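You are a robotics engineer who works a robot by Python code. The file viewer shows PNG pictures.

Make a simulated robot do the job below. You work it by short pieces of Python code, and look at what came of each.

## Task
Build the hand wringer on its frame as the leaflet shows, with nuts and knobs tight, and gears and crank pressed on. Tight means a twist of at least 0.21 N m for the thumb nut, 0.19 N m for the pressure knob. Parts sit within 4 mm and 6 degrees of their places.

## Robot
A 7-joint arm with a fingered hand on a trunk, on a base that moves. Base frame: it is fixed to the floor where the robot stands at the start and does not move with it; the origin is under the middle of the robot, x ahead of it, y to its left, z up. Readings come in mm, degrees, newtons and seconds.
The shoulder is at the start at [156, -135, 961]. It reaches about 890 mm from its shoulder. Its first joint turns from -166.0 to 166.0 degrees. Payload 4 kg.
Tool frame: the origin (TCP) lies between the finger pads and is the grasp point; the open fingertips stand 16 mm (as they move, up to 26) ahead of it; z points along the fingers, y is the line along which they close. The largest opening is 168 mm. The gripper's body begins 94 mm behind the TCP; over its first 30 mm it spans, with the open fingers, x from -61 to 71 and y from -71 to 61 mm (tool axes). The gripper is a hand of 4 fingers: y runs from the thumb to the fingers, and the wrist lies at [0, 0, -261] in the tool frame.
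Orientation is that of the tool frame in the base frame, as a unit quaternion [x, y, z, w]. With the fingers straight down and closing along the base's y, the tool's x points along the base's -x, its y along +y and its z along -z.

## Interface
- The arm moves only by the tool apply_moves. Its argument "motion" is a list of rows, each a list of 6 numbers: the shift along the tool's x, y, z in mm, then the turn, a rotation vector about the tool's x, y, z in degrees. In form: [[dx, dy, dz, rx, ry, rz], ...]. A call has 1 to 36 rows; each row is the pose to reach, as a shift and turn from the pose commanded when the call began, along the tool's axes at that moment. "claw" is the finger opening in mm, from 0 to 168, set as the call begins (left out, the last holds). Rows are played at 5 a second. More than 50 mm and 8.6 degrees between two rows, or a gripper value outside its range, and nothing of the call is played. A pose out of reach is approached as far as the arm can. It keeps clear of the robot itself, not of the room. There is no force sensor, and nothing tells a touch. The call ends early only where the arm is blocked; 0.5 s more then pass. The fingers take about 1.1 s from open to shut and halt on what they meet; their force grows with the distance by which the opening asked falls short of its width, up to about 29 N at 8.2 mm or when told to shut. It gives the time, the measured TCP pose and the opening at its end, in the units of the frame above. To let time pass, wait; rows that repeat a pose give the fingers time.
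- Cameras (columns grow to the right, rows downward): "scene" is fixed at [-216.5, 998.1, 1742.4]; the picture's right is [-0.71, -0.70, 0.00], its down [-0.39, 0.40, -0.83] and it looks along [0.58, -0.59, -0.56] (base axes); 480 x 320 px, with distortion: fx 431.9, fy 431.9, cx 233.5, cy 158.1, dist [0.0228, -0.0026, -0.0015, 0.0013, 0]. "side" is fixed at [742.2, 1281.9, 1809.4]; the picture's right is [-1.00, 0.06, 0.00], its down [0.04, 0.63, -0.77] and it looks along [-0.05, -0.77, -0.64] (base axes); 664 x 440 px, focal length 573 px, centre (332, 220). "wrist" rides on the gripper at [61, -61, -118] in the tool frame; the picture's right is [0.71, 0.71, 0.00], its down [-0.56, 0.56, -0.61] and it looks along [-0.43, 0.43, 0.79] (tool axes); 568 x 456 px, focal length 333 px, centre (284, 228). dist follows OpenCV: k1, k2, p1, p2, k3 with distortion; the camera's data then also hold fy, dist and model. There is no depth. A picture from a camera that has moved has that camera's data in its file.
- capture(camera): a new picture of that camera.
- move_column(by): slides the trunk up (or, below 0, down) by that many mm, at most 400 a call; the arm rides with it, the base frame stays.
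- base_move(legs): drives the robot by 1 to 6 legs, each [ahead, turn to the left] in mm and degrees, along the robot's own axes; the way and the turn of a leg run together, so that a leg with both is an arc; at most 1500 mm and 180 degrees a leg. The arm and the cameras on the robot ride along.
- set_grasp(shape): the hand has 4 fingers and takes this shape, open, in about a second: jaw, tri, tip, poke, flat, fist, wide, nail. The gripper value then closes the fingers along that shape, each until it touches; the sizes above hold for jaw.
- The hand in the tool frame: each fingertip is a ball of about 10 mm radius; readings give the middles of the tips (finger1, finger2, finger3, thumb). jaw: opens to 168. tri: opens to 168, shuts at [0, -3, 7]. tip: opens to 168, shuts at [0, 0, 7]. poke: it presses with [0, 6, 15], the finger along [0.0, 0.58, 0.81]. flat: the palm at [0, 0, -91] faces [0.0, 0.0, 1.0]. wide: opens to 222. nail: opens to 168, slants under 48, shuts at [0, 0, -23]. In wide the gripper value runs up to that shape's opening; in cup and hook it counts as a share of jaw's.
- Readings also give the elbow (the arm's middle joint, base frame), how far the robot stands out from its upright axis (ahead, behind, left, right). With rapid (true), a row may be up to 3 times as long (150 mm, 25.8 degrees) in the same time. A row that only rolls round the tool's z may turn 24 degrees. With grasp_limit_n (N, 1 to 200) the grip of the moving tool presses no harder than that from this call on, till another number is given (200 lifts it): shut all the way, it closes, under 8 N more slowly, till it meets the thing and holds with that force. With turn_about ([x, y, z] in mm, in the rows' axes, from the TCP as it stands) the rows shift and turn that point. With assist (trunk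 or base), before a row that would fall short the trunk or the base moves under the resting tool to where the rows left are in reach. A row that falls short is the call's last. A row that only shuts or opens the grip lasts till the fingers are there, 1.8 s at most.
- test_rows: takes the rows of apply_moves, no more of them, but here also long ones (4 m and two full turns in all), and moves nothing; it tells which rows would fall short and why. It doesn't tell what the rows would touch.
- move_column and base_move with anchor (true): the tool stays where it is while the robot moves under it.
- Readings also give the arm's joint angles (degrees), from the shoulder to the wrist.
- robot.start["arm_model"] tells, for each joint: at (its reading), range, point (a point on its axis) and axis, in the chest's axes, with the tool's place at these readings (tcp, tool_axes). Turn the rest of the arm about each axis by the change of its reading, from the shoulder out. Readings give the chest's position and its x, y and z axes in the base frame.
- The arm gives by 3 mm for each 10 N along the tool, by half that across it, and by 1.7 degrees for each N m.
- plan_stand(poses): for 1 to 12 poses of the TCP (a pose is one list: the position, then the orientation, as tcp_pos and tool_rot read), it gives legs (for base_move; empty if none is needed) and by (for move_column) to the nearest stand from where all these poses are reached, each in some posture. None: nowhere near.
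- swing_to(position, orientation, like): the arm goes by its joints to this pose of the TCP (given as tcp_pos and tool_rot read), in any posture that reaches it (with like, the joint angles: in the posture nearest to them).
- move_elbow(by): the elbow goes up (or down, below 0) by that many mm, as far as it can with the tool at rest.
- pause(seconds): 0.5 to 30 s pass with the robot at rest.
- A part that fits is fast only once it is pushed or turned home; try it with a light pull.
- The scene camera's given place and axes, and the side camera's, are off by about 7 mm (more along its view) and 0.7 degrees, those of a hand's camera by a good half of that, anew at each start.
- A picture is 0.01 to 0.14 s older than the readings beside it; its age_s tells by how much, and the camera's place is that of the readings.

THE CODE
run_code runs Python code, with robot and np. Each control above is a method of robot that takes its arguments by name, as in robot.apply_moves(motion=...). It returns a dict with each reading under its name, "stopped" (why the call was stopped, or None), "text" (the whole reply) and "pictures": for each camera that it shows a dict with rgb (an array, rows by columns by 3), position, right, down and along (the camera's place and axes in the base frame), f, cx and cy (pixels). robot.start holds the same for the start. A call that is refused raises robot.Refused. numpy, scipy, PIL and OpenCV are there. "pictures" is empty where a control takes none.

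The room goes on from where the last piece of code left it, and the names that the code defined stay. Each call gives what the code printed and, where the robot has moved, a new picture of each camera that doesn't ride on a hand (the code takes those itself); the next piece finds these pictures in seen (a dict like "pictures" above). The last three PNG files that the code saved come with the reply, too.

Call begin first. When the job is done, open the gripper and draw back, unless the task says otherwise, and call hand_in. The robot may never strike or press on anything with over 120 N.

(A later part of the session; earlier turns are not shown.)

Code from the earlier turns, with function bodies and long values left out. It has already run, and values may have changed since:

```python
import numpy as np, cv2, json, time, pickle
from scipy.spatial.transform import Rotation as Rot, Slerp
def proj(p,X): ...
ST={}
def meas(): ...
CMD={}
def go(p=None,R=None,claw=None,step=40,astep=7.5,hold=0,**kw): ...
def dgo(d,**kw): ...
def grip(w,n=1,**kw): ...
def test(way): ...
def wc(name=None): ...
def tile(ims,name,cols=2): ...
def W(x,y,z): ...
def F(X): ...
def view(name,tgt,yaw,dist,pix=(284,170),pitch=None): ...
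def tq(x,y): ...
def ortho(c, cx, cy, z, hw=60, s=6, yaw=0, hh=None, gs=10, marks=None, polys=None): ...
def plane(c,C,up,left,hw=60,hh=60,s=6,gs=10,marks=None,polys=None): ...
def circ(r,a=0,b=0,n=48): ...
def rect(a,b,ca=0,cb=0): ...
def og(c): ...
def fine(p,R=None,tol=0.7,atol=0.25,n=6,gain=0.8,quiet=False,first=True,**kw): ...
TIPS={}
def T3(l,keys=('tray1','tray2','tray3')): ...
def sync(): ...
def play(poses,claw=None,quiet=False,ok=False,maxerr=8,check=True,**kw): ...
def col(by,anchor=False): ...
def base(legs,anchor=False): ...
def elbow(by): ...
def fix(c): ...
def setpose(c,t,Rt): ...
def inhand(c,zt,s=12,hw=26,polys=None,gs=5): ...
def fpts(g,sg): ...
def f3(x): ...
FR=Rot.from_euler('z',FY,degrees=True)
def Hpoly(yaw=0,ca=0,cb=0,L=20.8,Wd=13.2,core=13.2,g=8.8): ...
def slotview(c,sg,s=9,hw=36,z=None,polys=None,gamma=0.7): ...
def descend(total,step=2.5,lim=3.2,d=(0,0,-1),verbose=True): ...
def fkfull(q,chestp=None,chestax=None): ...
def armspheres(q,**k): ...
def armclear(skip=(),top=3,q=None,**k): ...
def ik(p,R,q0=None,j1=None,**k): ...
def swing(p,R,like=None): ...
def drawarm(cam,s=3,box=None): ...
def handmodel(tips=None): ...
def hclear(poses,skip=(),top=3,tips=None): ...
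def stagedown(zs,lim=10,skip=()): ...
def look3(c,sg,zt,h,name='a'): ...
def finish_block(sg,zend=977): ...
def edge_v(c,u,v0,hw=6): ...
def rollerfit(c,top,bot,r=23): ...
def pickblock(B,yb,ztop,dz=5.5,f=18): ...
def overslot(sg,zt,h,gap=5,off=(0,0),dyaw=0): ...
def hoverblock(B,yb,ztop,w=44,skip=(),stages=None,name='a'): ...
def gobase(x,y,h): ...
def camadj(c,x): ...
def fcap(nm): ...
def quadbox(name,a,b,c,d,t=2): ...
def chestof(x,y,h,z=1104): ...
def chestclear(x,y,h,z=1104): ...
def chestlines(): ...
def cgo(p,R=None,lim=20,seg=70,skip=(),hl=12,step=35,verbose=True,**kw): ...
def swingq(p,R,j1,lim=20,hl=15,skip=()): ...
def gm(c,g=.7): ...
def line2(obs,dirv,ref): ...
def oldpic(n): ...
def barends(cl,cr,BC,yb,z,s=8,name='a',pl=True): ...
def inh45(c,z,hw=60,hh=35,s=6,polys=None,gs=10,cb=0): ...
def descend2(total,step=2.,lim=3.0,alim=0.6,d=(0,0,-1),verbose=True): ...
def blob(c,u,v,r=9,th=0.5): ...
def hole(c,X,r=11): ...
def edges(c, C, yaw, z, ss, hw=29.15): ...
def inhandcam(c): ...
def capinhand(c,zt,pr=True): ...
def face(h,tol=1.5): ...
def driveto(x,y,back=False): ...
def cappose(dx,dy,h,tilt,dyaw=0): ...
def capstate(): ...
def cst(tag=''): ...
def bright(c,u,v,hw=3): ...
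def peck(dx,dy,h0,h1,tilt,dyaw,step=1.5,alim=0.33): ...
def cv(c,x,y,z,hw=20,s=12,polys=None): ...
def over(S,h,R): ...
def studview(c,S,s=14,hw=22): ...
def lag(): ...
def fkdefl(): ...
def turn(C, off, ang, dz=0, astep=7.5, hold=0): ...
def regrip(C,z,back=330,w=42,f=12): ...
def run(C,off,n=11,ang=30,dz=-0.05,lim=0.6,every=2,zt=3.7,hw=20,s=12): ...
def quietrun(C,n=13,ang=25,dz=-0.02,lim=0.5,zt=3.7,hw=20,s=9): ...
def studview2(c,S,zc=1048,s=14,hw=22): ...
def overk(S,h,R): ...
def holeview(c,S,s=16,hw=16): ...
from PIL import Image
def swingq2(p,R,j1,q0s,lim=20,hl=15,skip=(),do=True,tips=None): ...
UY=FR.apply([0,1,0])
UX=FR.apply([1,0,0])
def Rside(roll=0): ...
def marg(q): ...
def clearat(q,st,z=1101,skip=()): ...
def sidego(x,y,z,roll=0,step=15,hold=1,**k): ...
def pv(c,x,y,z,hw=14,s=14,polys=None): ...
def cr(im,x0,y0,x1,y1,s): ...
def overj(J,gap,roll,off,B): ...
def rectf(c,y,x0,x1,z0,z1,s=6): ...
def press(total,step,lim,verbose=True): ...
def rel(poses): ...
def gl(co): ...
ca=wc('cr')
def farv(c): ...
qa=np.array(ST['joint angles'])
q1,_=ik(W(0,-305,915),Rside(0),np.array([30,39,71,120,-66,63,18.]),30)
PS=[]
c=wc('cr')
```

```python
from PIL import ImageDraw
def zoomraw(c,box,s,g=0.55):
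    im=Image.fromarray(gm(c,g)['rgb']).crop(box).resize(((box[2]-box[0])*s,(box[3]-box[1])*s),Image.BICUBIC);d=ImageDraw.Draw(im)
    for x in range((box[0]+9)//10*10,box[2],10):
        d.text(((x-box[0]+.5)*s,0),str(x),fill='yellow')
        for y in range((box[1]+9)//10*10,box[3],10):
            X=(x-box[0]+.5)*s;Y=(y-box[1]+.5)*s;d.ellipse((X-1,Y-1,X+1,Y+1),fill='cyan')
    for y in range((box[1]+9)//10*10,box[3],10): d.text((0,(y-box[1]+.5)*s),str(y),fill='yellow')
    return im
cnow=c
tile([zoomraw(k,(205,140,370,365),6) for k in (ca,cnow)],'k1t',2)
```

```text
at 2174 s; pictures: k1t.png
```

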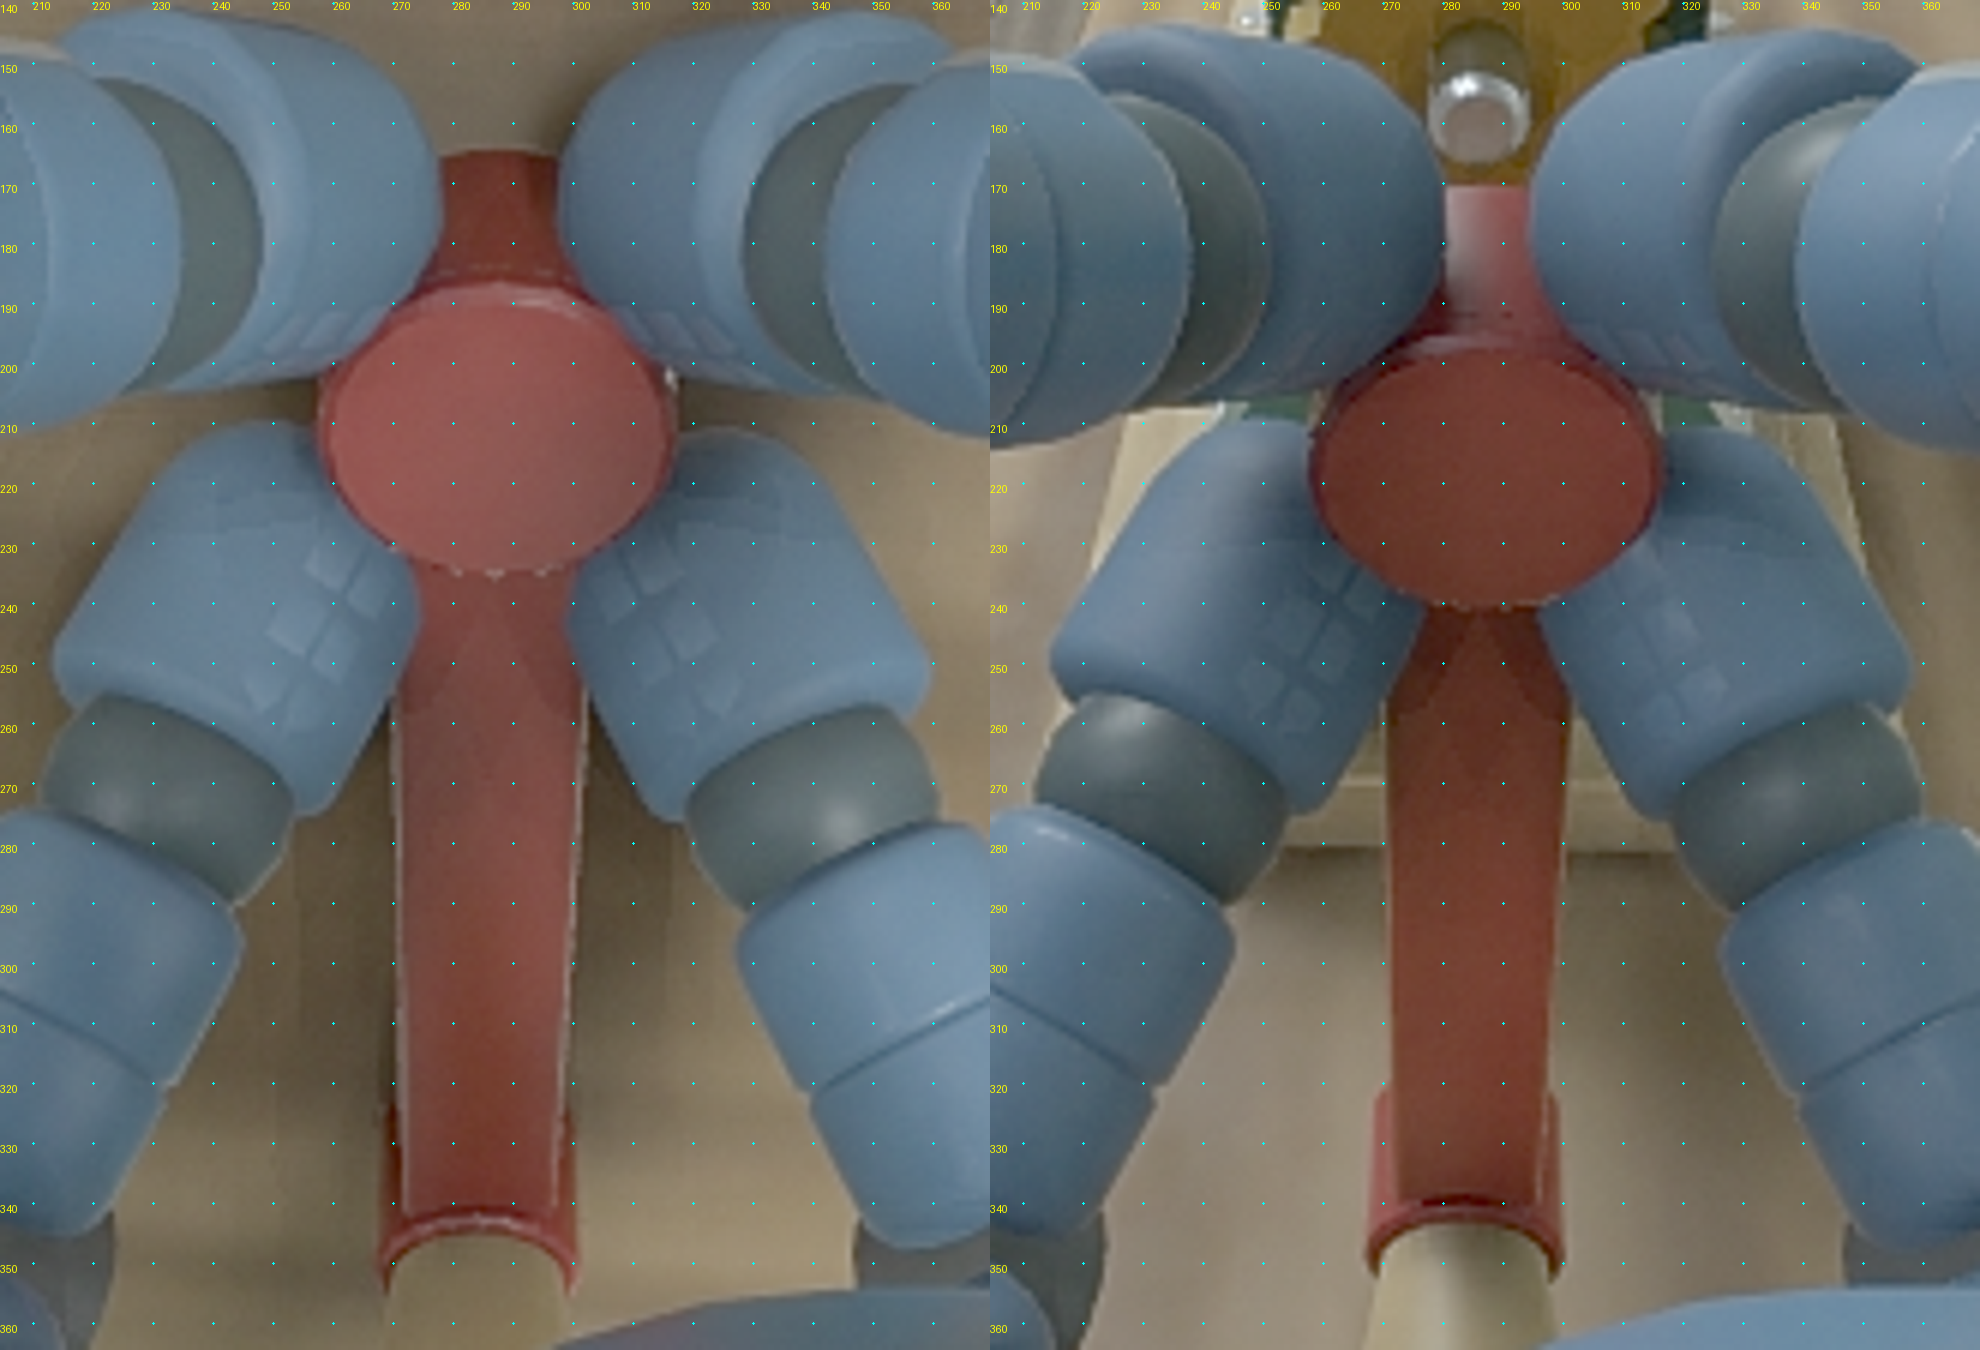

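```python
from scipy.optimize import least_squares
ea=np.array([-1,1,0])/2**.5;el=np.array([1,1,0])/2**.5;ez=np.array([0,0,1.])
def tp(c,X): return proj(c,c['tcp']+c['Rt'].apply(X))
def feat(c,s,zt,th,Rh=13.,Hh=19.,wb=1.,L=110.):
    t=np.radians(th);A_=ea*np.cos(t)+ez*np.sin(t);Z_=ez*np.cos(t)-ea*np.sin(t);O=ea*s+ez*zt+el*0.4
    X=lambda a,l,w:O+A_*a+el*l+Z_*w
    return np.array([tp(c,X(Rh-0.7,0,0))[1],tp(c,X(-Rh,0,Hh-0.5))[1],tp(c,X(L-9.5,0,wb))[1],tp(c,X(0,Rh,1))[0]-tp(c,X(0,-Rh,1))[0],tp(c,X(L,10,wb))[0]-tp(c,X(L,-10,wb))[0]])
o0=np.array([234.0,163.4,342.0,59.5,33.2]);o1=np.array([239.6,169.5,339.5,59.3,32.9])
for zt in (1,2,3,4):
    r0=least_squares(lambda x:(feat(ca,x[0],zt,0)-o0)[:1],[0.]);print(zt,r0.x,feat(ca,r0.x[0],zt,0)-o0)
for zt0 in (2,3):
    s0=least_squares(lambda x:(feat(ca,x[0],zt0,0)-o0)[:1],[0.]).x[0];b0=feat(ca,s0,zt0,0)-o0
    r=least_squares(lambda x:(feat(cnow,*x)-b0-o1)/[.3,.3,.5,.4,.4],[s0,zt0,0.]);J=r.jac
    s,zt,th=r.x;print('s0',round(s0,2),'fit',r.x,np.sqrt(np.diag(np.linalg.inv(J.T@J))),r.fun,'mouth s',s-19*np.sin(np.radians(th)))
```

```text
1 [-0.95] [-0.    1.61  1.6   0.1  -1.88]
2 [-0.14] [-0.    2.19  0.92 -0.43 -2.07]
3 [0.66] [-0.    2.76  0.26 -0.94 -2.26]
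4 [1.47] [-0.    3.32 -0.4  -1.44 -2.44]
s0 -0.14 fit [2.82 0.86 2.7 ] [0.37 0.59 0.3 ] [ 0.37 -0.41  0.12 -0.39 -0.99] mouth s 1.9258337392049127
s0 0.66 fit [3.65 1.85 2.73] [0.37 0.59 0.3 ] [ 0.36 -0.41  0.12 -0.38 -0.99] mouth s 2.749068025707891
at 2174 s; pictures: none, as the robot has not moved
```

```python
TH=2.7;t=np.radians(TH);A_=ea*np.cos(t)+ez*np.sin(t);Z_=ez*np.cos(t)-ea*np.sin(t)
Rt_=Rot.align_vectors([ez,ea],[Z_,A_])[0]
Rcr=Rside(0)*Rt_;print(FR.inv().apply(Rcr.apply(Z_)),FR.inv().apply(Rcr.apply(A_)))
MO=ea*2.1+el*0.15+ez*20.2
print('roll check',tp(cnow,ea*113+el*0.15+ez*7),tp(cnow,ea*3+el*0.15+ez*1.2))
JL=np.array([0.0,-204.3,890.2])
def overc(J,gap): return W(J[0],J[1]-gap,J[2])-Rcr.apply(MO),Rcr
print(test([overc(JL,g) for g in (50,30,0,-18,-32)]))
go(*overc(JL,50),step=15,astep=3,quiet=True);go(*overc(JL,32),step=10,hold=1);print(armclear())
c=wc('cr');cfar=c;print('mouth',F(c['tcp']+c['Rt'].apply(MO)))
tile([pv(c,*JL,hw=12,s=20,polys=[circ(4.5,0,0)]),pv(c,0.5,-186.3,935.5,hw=12,s=20,polys=[circ(6.2,0,0)]),Image.fromarray(gm(c)['rgb'])],'k1t',3)
```

```text
[-0.  1.  0.] [ 0.  0. -1.]
roll check [285.04 348.66] [286.99 218.98]
every row is in reach
fingertips at the last pose, as now bent (base frame): [[589.0, -176.0, 906.0], [589.0, -178.0, 879.0], [563.0, -176.0, 879.0], [563.0, -175.0, 906.0]]
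 t 2176.5 tcp [ 571.5 -246.8  893.6] err [-0.33 -1.57  0.35] [ 0.05 -0.04 -0.12] w 24.6 q [29.2, 34.5, 71.3, 126.9, -57.7, 54.0, 8.4] chz 1104.5 
[('table', 108), ('nb', 118), ('cap', 134)]
mouth [  -0.18 -237.91  890.  ]
at 2176 s; pictures: scene, side, k1t.png
```

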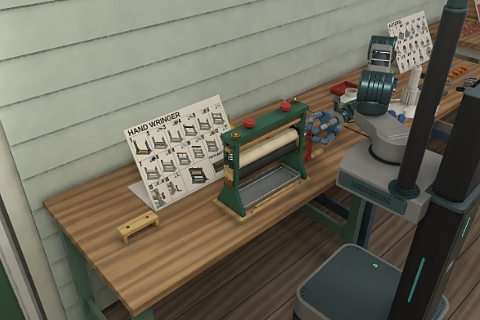

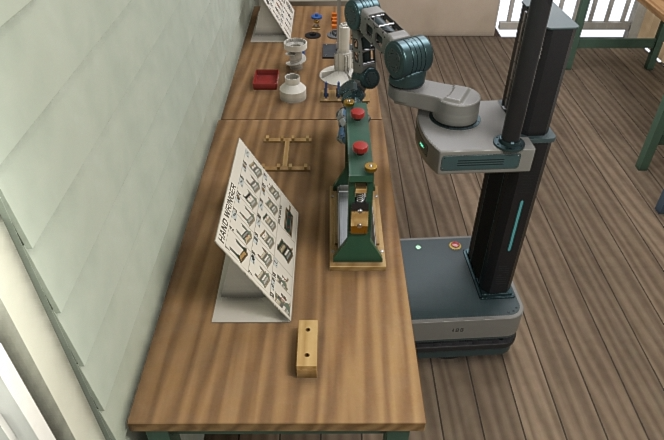

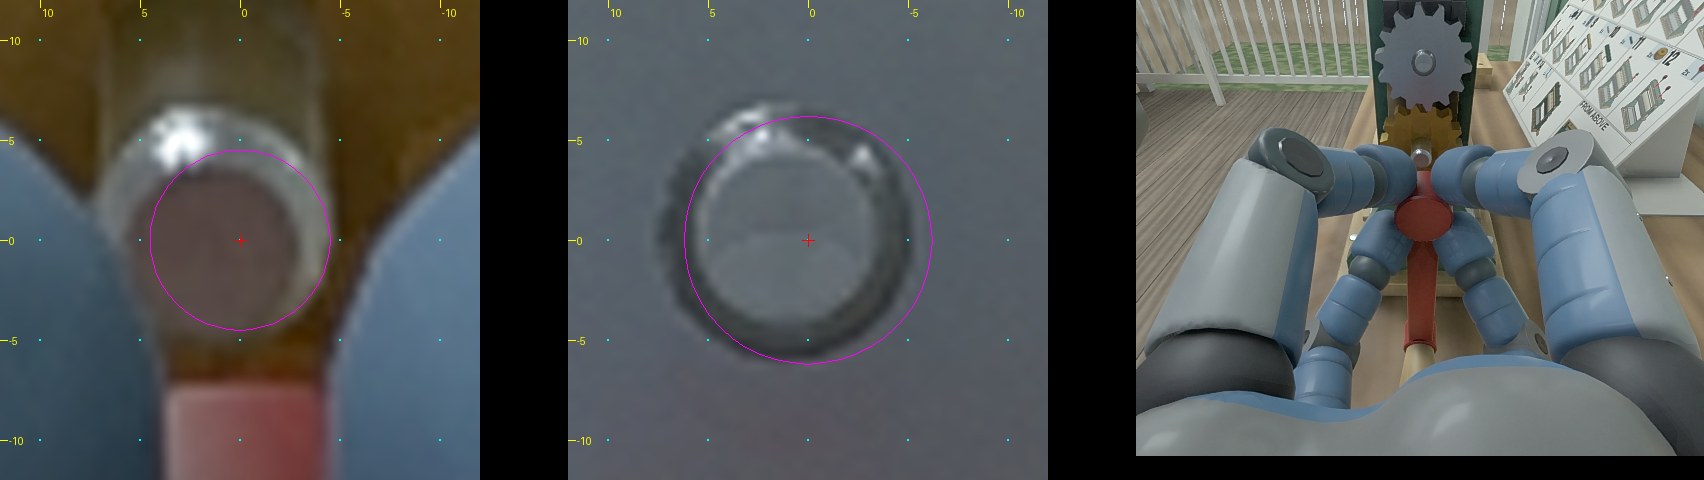

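```python
JL2=np.array([-1.1,-204.3,890.1])
go(*overc(JL2,14),step=9,quiet=True);go(*overc(JL2,3),step=5,hold=1)
c=wc('cr');print('mouth',F(c['tcp']+c['Rt'].apply(MO)))
tile([pv(c,0.5,-186.3,935.5,hw=12,s=20,polys=[circ(6.2,0,0)]),inhand(gm(c),2,11,22,[circ(12.7,3,3.1)]),Image.fromarray(gm(c)['rgb'])],'k1t',3)
```

```text
t 2179.0 tcp [ 571.7 -216.2  892.6] err [-0.77  0.01 -0.55] [ 0.09 -0.09 -0.01] w 23.8 q [26.7, 34.4, 71.8, 130.9, -55.5, 49.5, 4.5] chz 1104.5 
mouth [  -2.57 -207.48  889.99]
at 2179 s; pictures: scene, side, k1t.png
```

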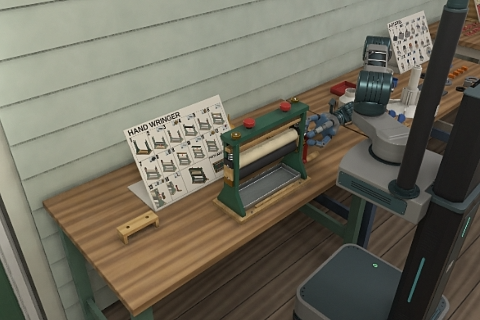

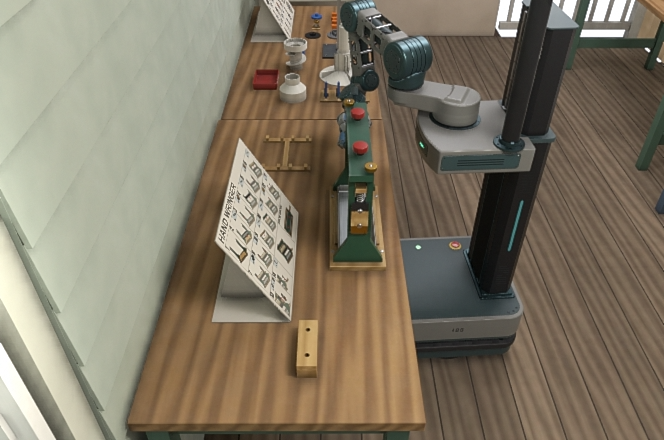

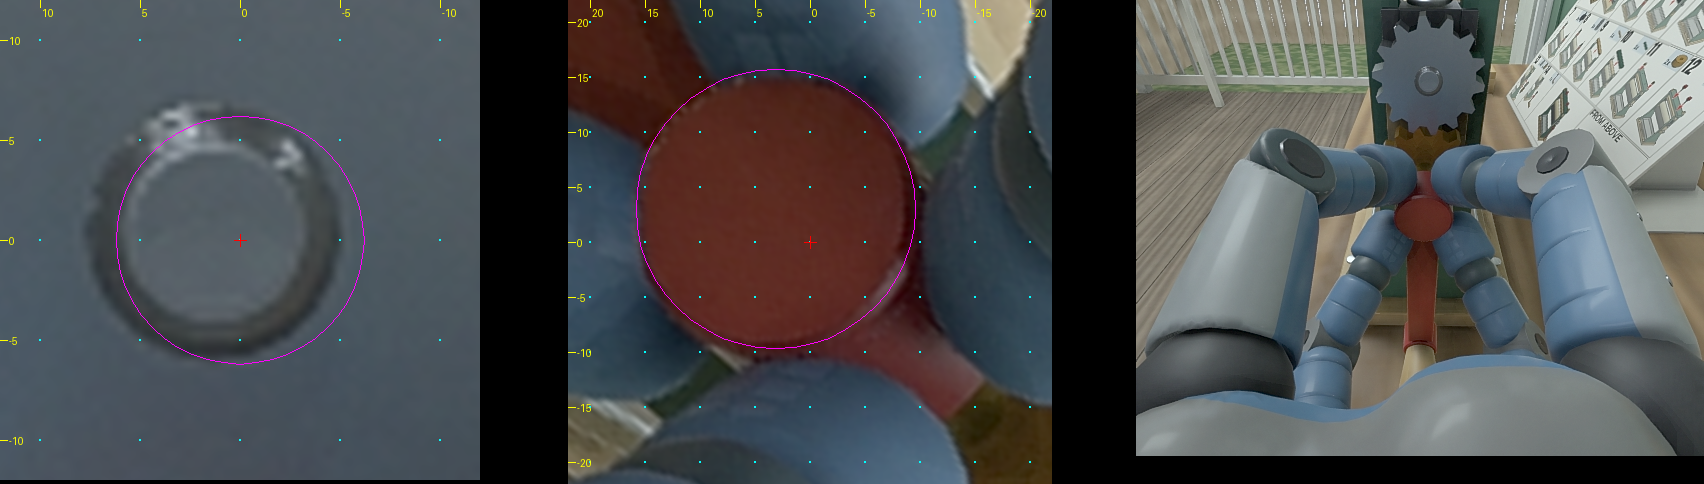

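```python
dgo(UX*0.8,quiet=True)
ok=descend2(12,1.5,lim=3.2,alim=0.9,d=UY)
print(ok,F(CMD['p']))
c=wc('cr');print('mouth',F(c['tcp']+c['Rt'].apply(MO)))
tile([pv(c,0.5,-186.3,935.5,hw=12,s=20,polys=[circ(6.2,0,0)]),inhand(gm(c),2,11,22,[circ(12.7,3,3.1)]),farv(c),Image.fromarray(gm(c)['rgb'])],'k1t',2)
```

```text
[  -0.04 -225.39  892.3 ] [ 0.41  0.49 -0.85] [ 0.1  -0.08 -0.01] 23.8
[  -0.19 -224.5   892.4 ] [ 0.26 -0.12 -0.75] [ 0.1  -0.08 -0.01] 23.8
[   0.04 -221.68  892.5 ] [ 0.49  1.2  -0.65] [ 0.1  -0.08 -0.01] 23.8
[  -0.09 -221.18  892.5 ] [ 0.36  0.19 -0.65] [ 0.1  -0.08 -0.01] 24.6
[  -0.4 -219.3  892.4] [ 0.05  0.58 -0.75] [ 0.1  -0.08 -0.01] 24.6
[  -1.19 -217.84  891.2 ] [-0.74  0.53 -1.95] [ 0.1  -0.08 -0.01] 24.6
[   1.09 -217.41  890.6 ] [ 1.54 -0.53 -2.55] [ 0.1  -0.08 -0.01] 24.8
[  -0.54 -215.4   891.3 ] [-0.09 -0.02 -1.85] [ 0.1  -0.08 -0.01] 24.7
True [  -0.45 -215.38  893.15]
mouth [  -0.69 -194.91  888.04]
at 2186 s; pictures: scene, side, k1t.png
```

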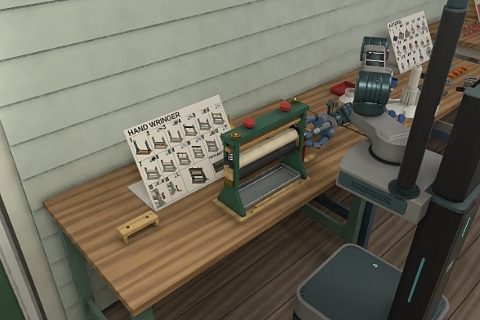

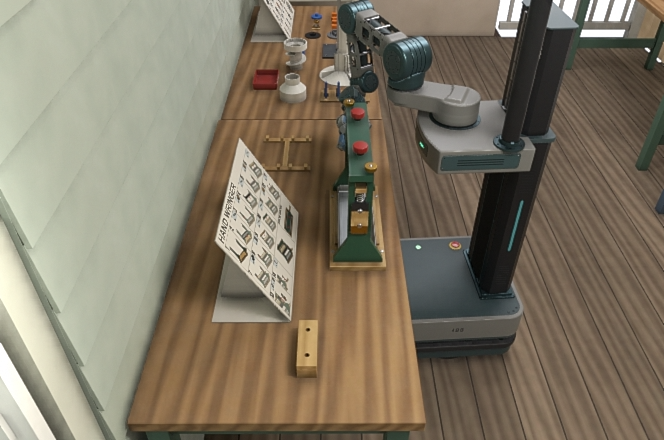

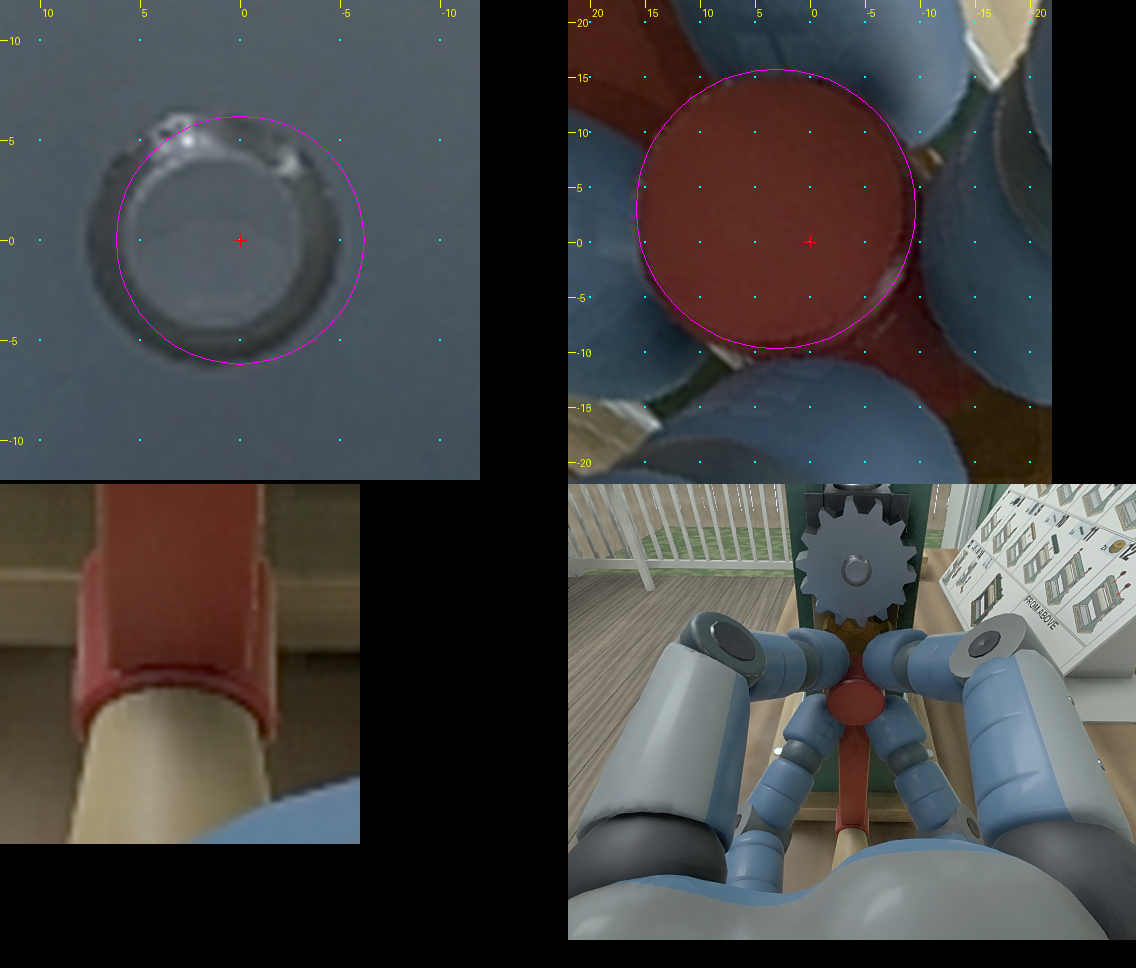

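```python
dgo([0,0,-1.2],quiet=True)
ok=descend2(16.5,1.5,lim=4.5,alim=0.9,d=UY)
print(ok,F(CMD['p']))
c=wc('cr');print('mouth',F(c['tcp']+c['Rt'].apply(MO)))
tile([inhand(gm(c),2,11,22,[circ(12.7,3,3.1)]),farv(c),Image.fromarray(gm(c)['rgb'])],'k1t',3)
```

```text
[   0.15 -213.46  891.5 ] [ 0.6   0.42 -0.45] [ 0.1  -0.08 -0.01] 24.5
[   0.86 -211.91  890.5 ] [ 1.31  0.47 -1.45] [ 0.1  -0.08 -0.01] 24.5
[   1.31 -211.08  890.2 ] [ 1.76 -0.2  -1.75] [ 0.1  -0.08 -0.01] 24.5
[   0.02 -207.95  889.8 ] [ 0.47  1.43 -2.15] [ 0.1  -0.08 -0.01] 24.5
[  -1.05 -206.92  891.5 ] [-0.6   0.96 -0.45] [ 0.05 -0.04 -0.12] 24.5
[  -0.11 -205.86  892.3 ] [0.34 0.52 0.35] [ 0.1  -0.08 -0.01] 24.5
[  -0.79 -204.6   890.9 ] [-0.34  0.28 -1.05] [ 0.24 -0.08  0.06] 24.6
[  -0.79 -204.5   890.9 ] [-0.34 -1.12 -1.05] [0.21 0.   0.13] 24.6
[  -1.1  -204.31  890.9 ] [-0.65 -2.44 -1.05] [ 0.23 -0.11 -0.13] 24.6
[  -0.81 -204.2   891.2 ] [-0.36 -3.82 -0.75] [ 0.13 -0.16 -0.08] 25.0
[  -0.81 -204.2   891.2 ] [-0.36 -5.32 -0.75] [ 0.1  -0.08 -0.01] 25.0
False [  -0.45 -198.88  891.95]
mouth [  -0.58 -184.57  887.94]
at 2195 s; pictures: scene, side, k1t.png
```

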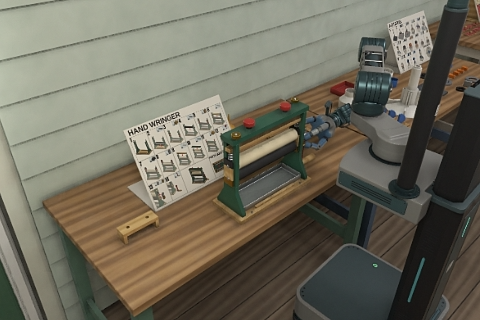

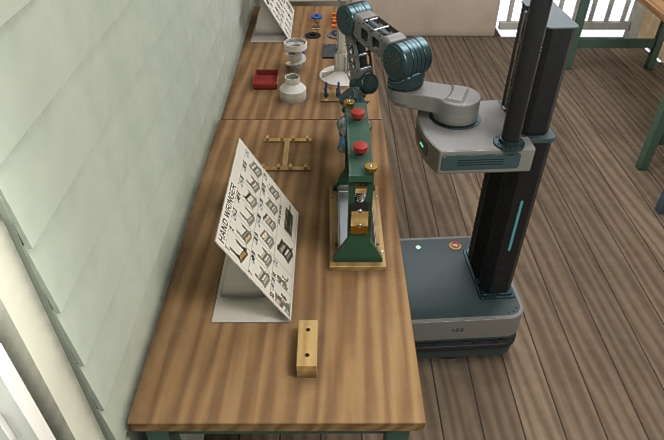

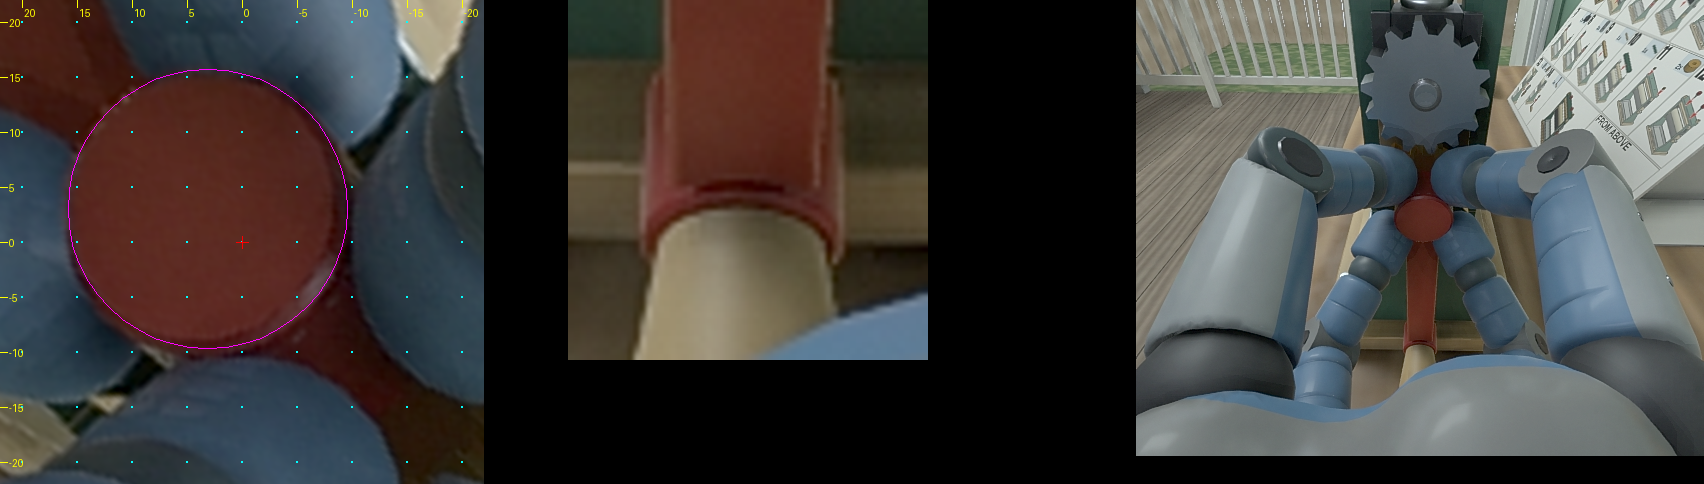

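```python
f=F(CMD['p']);go(W(f[0],-204,f[2]),quiet=True,hold=1,step=3)
grip(42,3,quiet=True)
go(W(f[0],-222,f[2]),quiet=True,step=6)
sidego(-0.5,-235,890,0,step=8)
cA=wc('cr')
tile([pv(cA,0,-206,890,hw=30,s=9,polys=[circ(13,0,0)]),Image.fromarray(gm(cA)['rgb']).resize((852,684),Image.LANCZOS)],'k1t',2)
```

```text
[  -0.57 -236.54  887.6 ] [27.6, 34.5, 75.8, 126.3, -58.1, 52.2, 7.0] 1105.6 [('table', 93), ('nb', 114)]
at 2199 s; pictures: scene, side, k1t.png
```

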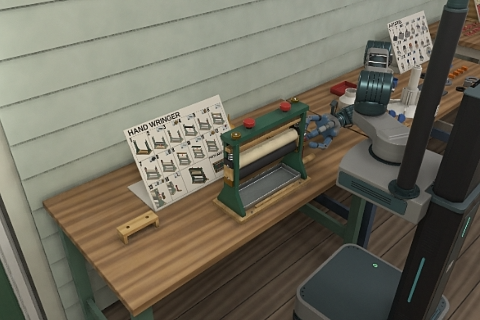

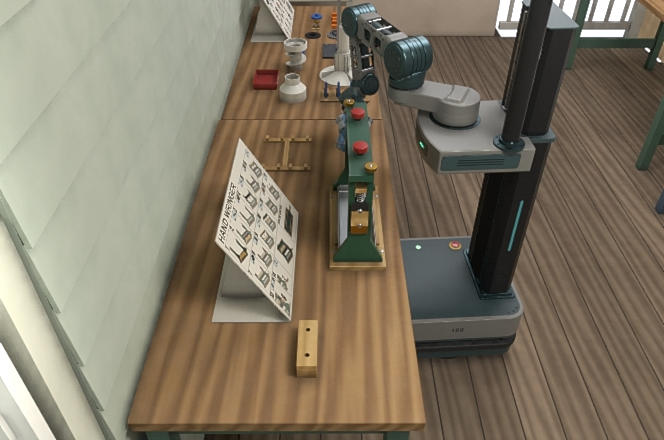

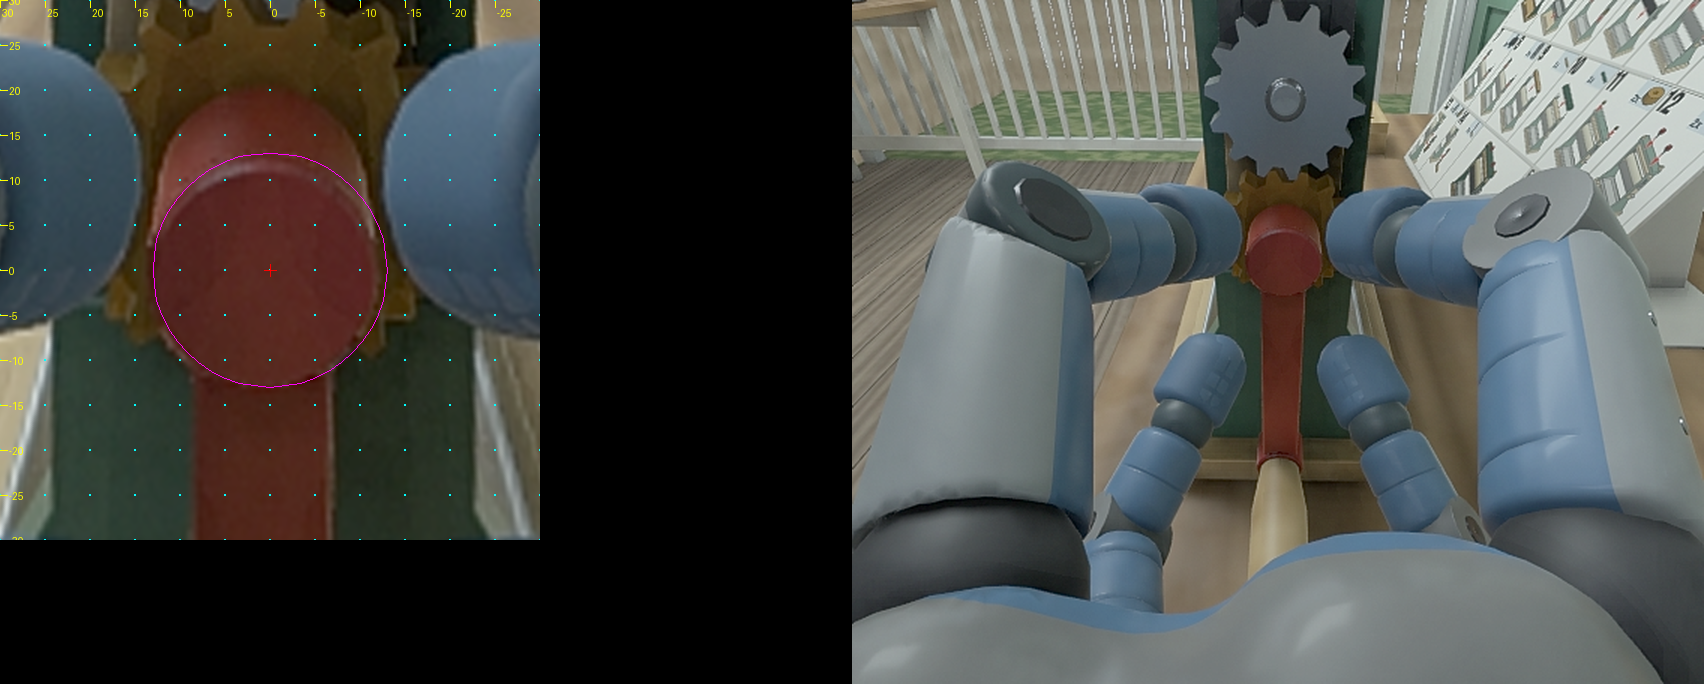

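```python
grip(0,4,quiet=True,grasp_limit_n=200);print(ST['fingertips'])
sidego(-0.6,-229,889.8,0,step=4)
press(21,1.5,9)
print(ST['fingertips'])
c=wc('cr')
go(W(-0.6,-226,889.8),step=4,quiet=True,maxerr=25)
sidego(-0.5,-235,890,0,step=5)
grip(42,3,quiet=True)
cB=wc('cr')
tile([Image.fromarray(gm(c)['rgb']),pv(cA,0,-206,890,hw=30,s=9,polys=[circ(13,0,0)]),pv(cB,0,-206,890,hw=30,s=9,polys=[circ(13,0,0)])],'k1t',3)
```

```text
[[10.1, 1.1, 6.6], [0.4, 7.4, 8.5], [-10.3, 0.2, 8.0], [0.0, -6.5, 7.0]]
[  -0.53 -228.82  888.9 ] [26.8, 34.5, 75.7, 127.4, -57.8, 51.1, 6.2] 1105.5 [('table', 94), ('nb', 118)]
-227.5 [  -1.89 -227.8   888.7 ] [-1.29 -0.3  -1.1 ] [-0.1   0.1   0.07] 0.0 F=1
-226.0 [  -0.99 -226.25  888.  ] [-0.39 -0.25 -1.8 ] [-0.1   0.1   0.07] 0.0 F=1
-224.5 [  -1.09 -226.15  888.  ] [-0.49 -1.65 -1.8 ] [-0.07  0.18 -0.01] 0.0 F=6
-223.0 [  -0.89 -226.14  887.8 ] [-0.29 -3.14 -2.  ] [-0.18  0.1  -0.14] 0.0 F=10
-221.5 [  -1.   -225.95  887.9 ] [-0.4  -4.45 -1.9 ] [-0.23 -0.01 -0.25] 0.0 F=15
-220.0 [  -0.8  -225.94  887.5 ] [-0.2  -5.94 -2.3 ] [-0.23 -0.01 -0.25] 0.0 F=20
-218.5 [  -0.37 -224.81  887.5 ] [ 0.23 -6.31 -2.3 ] [-0.12  0.1  -0.29] 0.0 F=21
-217.0 [  -0.28 -224.6   887.5 ] [ 0.32 -7.6  -2.3 ] [-0.23 -0.01 -0.25] 0.0 F=25
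-215.5 [  -0.28 -224.6   887.5 ] [ 0.32 -9.1  -2.3 ] [-0.23 -0.01 -0.25] 0.0 F=30
[[10.5, 0.0, 6.3], [0.3, 7.2, 7.3], [-10.9, 0.0, 7.7], [-0.7, -6.3, 6.8]]
[   0.37 -235.48  888.2 ] [27.5, 34.5, 75.9, 126.4, -58.0, 52.1, 6.8] 1104.4 [('table', 92), ('nb', 115)]
at 2213 s; pictures: scene, side, k1t.png
```

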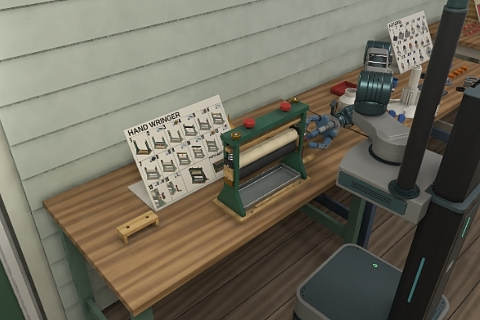

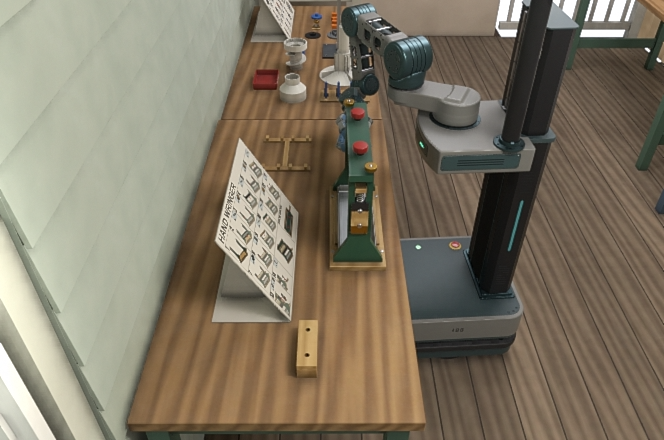

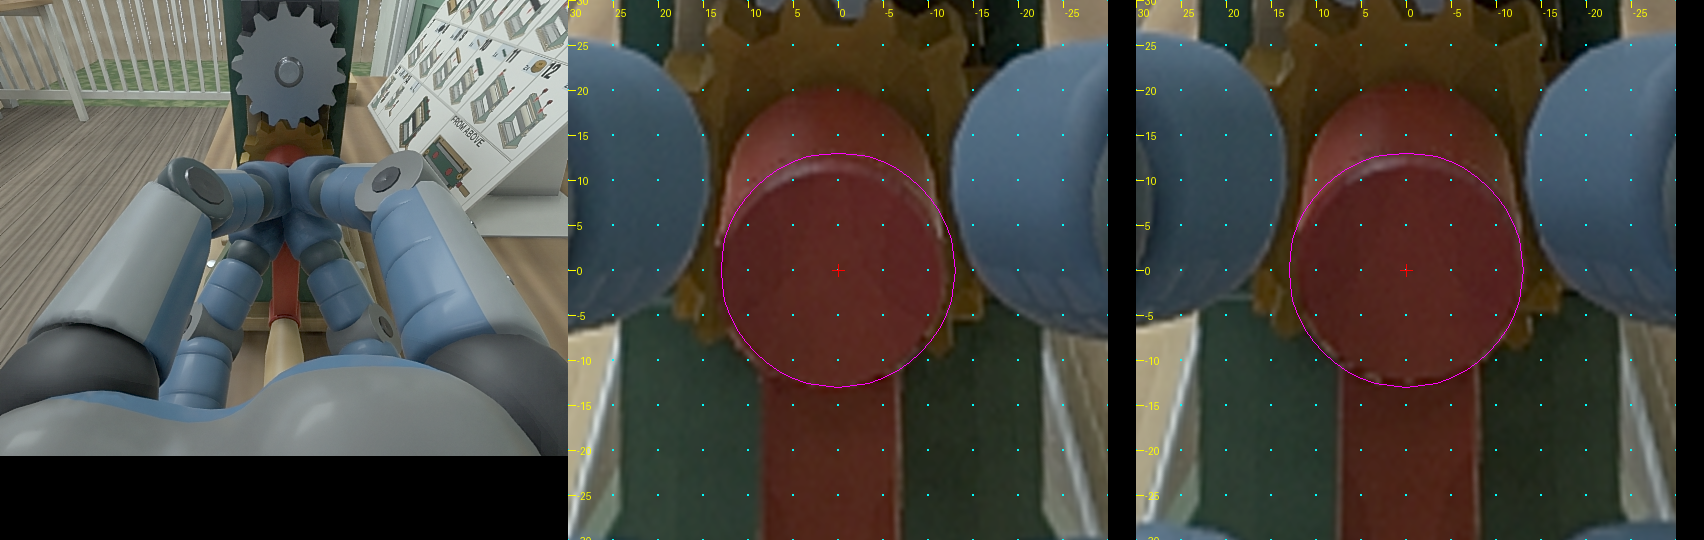

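```python
sidego(-0.5,-220,891.5,0,step=6)
sidego(-0.5,-208,891.5,0,step=4)
grip(0,4,quiet=True,grasp_limit_n=14);print(ST['grip_width'],F(meas()[0]))
ims=[];PP=[]
for y in [-208,-210,-212,-214,-215.5]:
    go(W(-0.5,y,891.5),quiet=True,hold=1,step=2);print(y,F(meas()[0]),ST['grip_width'])
    if y in(-208,-212,-215.5): c=wc('cr');PP.append(c);ims.append(zoomraw(c,(235,60,340,250),6))
tile(ims,'k1t',3)
```

```text
[  -0.44 -220.3   888.  ] [26.0, 34.4, 75.9, 128.6, -57.3, 49.6, 5.1] 1104.4 [('table', 94), ('nb', 121)]
[  -1.03 -208.82  890.7 ] [24.8, 34.3, 75.9, 130.1, -57.0, 47.9, 4.0] 1104.4 [('table', 96), ('cap', 120)]
23.0 [  -0.91 -207.51  891.3 ]
-208 [  -1.01 -207.51  891.3 ] 23.0
-210 [  -0.99 -207.81  891.2 ] 22.7
-212 [  -0.86 -206.7   891.6 ] 22.6
-214 [  -1.26 -210.03  890.4 ] 22.6
-215.5 [  -1.93 -210.48  890.5 ] 22.6
at 2219 s; pictures: scene, side, k1t.png
```

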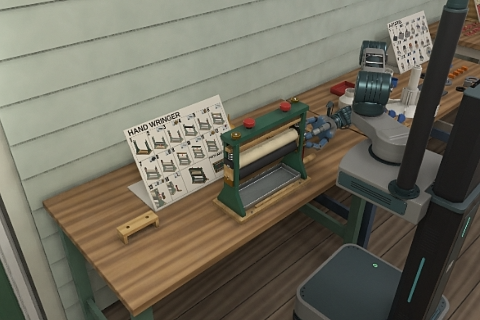

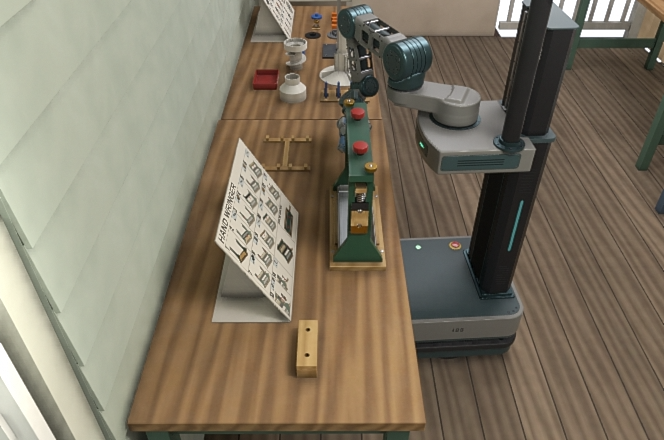

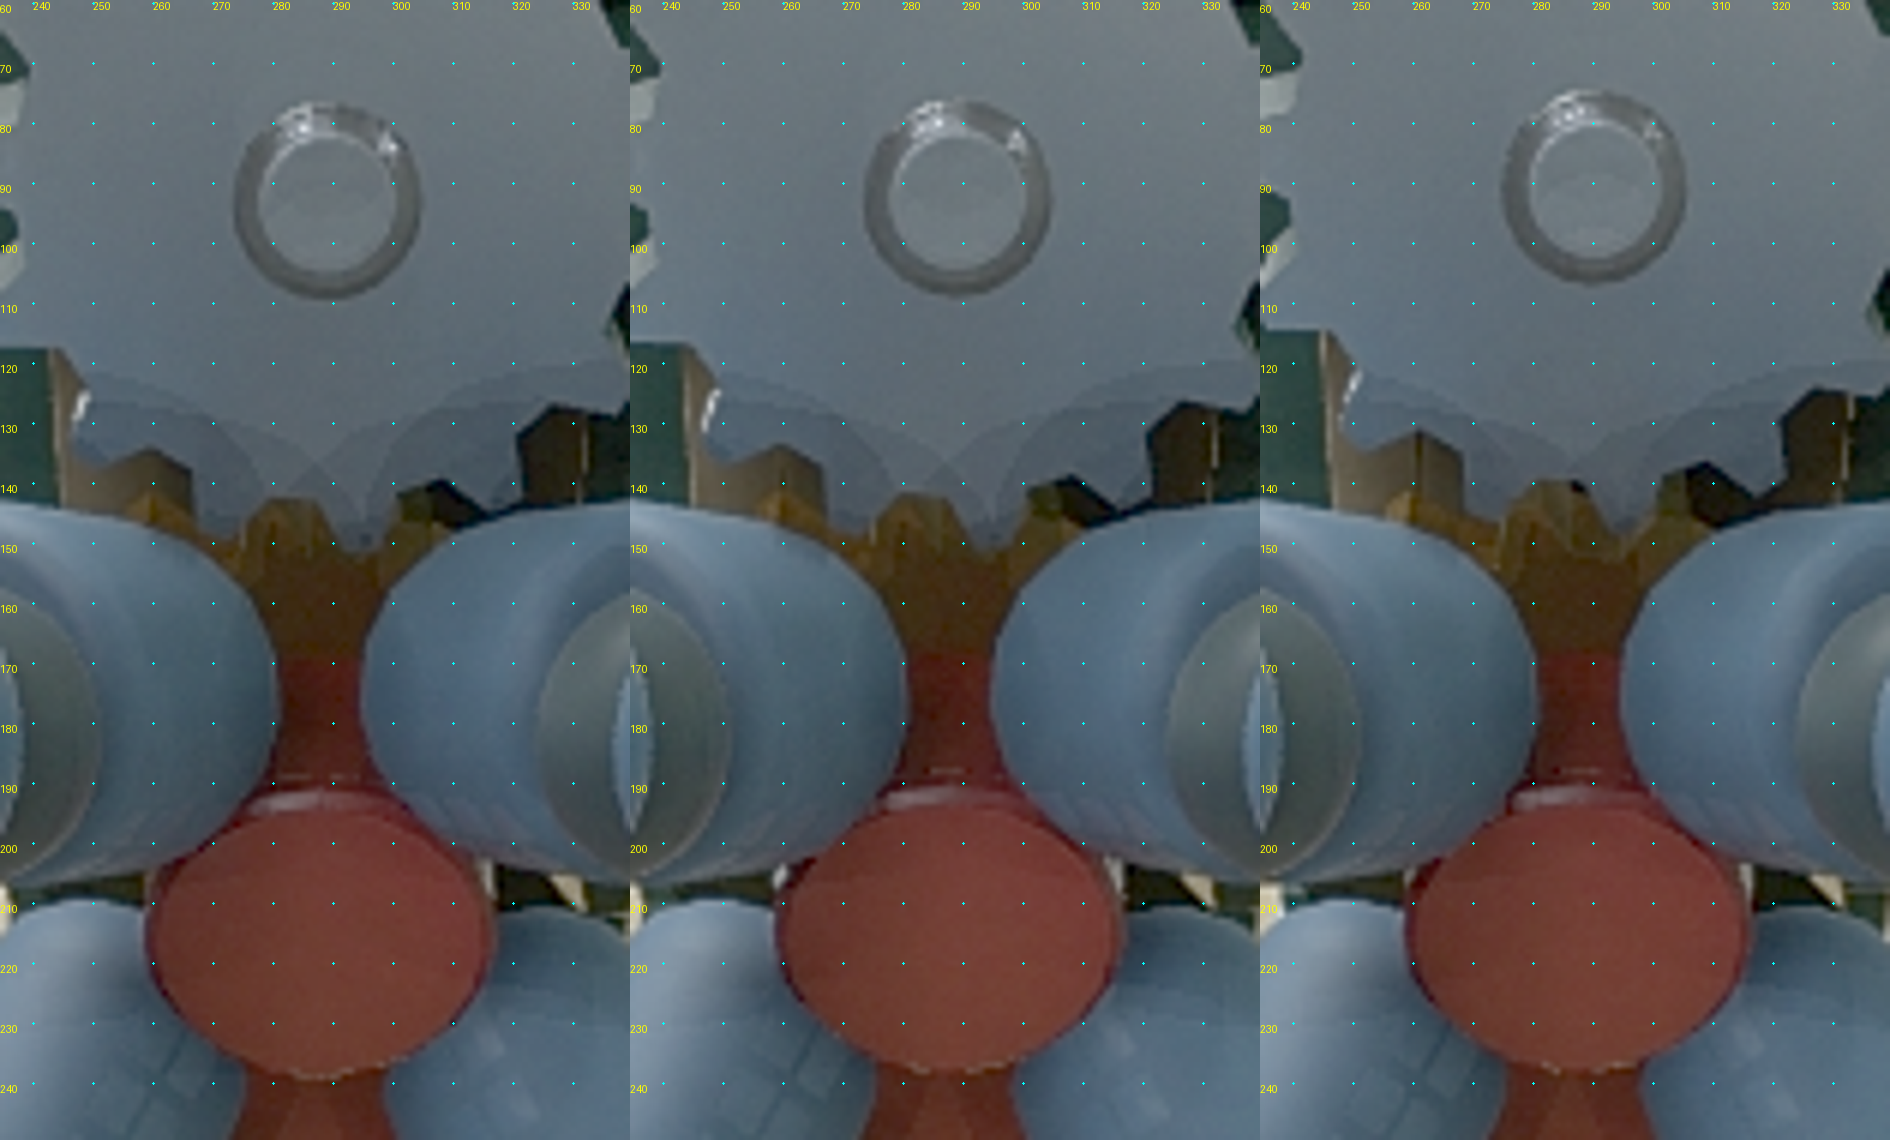

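```python
go(W(-0.8,-210.3,891.),quiet=True,hold=1,step=3);print(F(meas()[0]))
grip(42,3,quiet=True)
go(W(-0.5,-226,891.5),quiet=True,step=6)
sidego(-0.5,-238,900,0,step=8)
cA=wc('cr')
sidego(-0.3,-232,935.5,0,step=10)
grip(56,2,quiet=True)
cB=wc('cr')
tile([Image.fromarray(gm(k)['rgb']).resize((852,684),Image.LANCZOS) for k in (cA,cB)]+[pv(cB,0,-186.3,935.5,hw=30,s=9,polys=[circ(25,0,0),circ(6.2,0,0)])],'k1t',2)
```

```text
[  -1.96 -210.08  890.2 ]
[  -0.43 -237.23  897.8 ] [27.7, 34.4, 73.7, 128.2, -58.5, 52.5, 7.4] 1106.9 [('table', 104), ('nb', 120)]
[   0.3  -230.98  933.1 ] [27.3, 34.4, 66.0, 135.1, -59.8, 52.5, 8.8] 1106.9 [('cap', 129), ('table', 139)]
at 2225 s; pictures: scene, side, k1t.png
```

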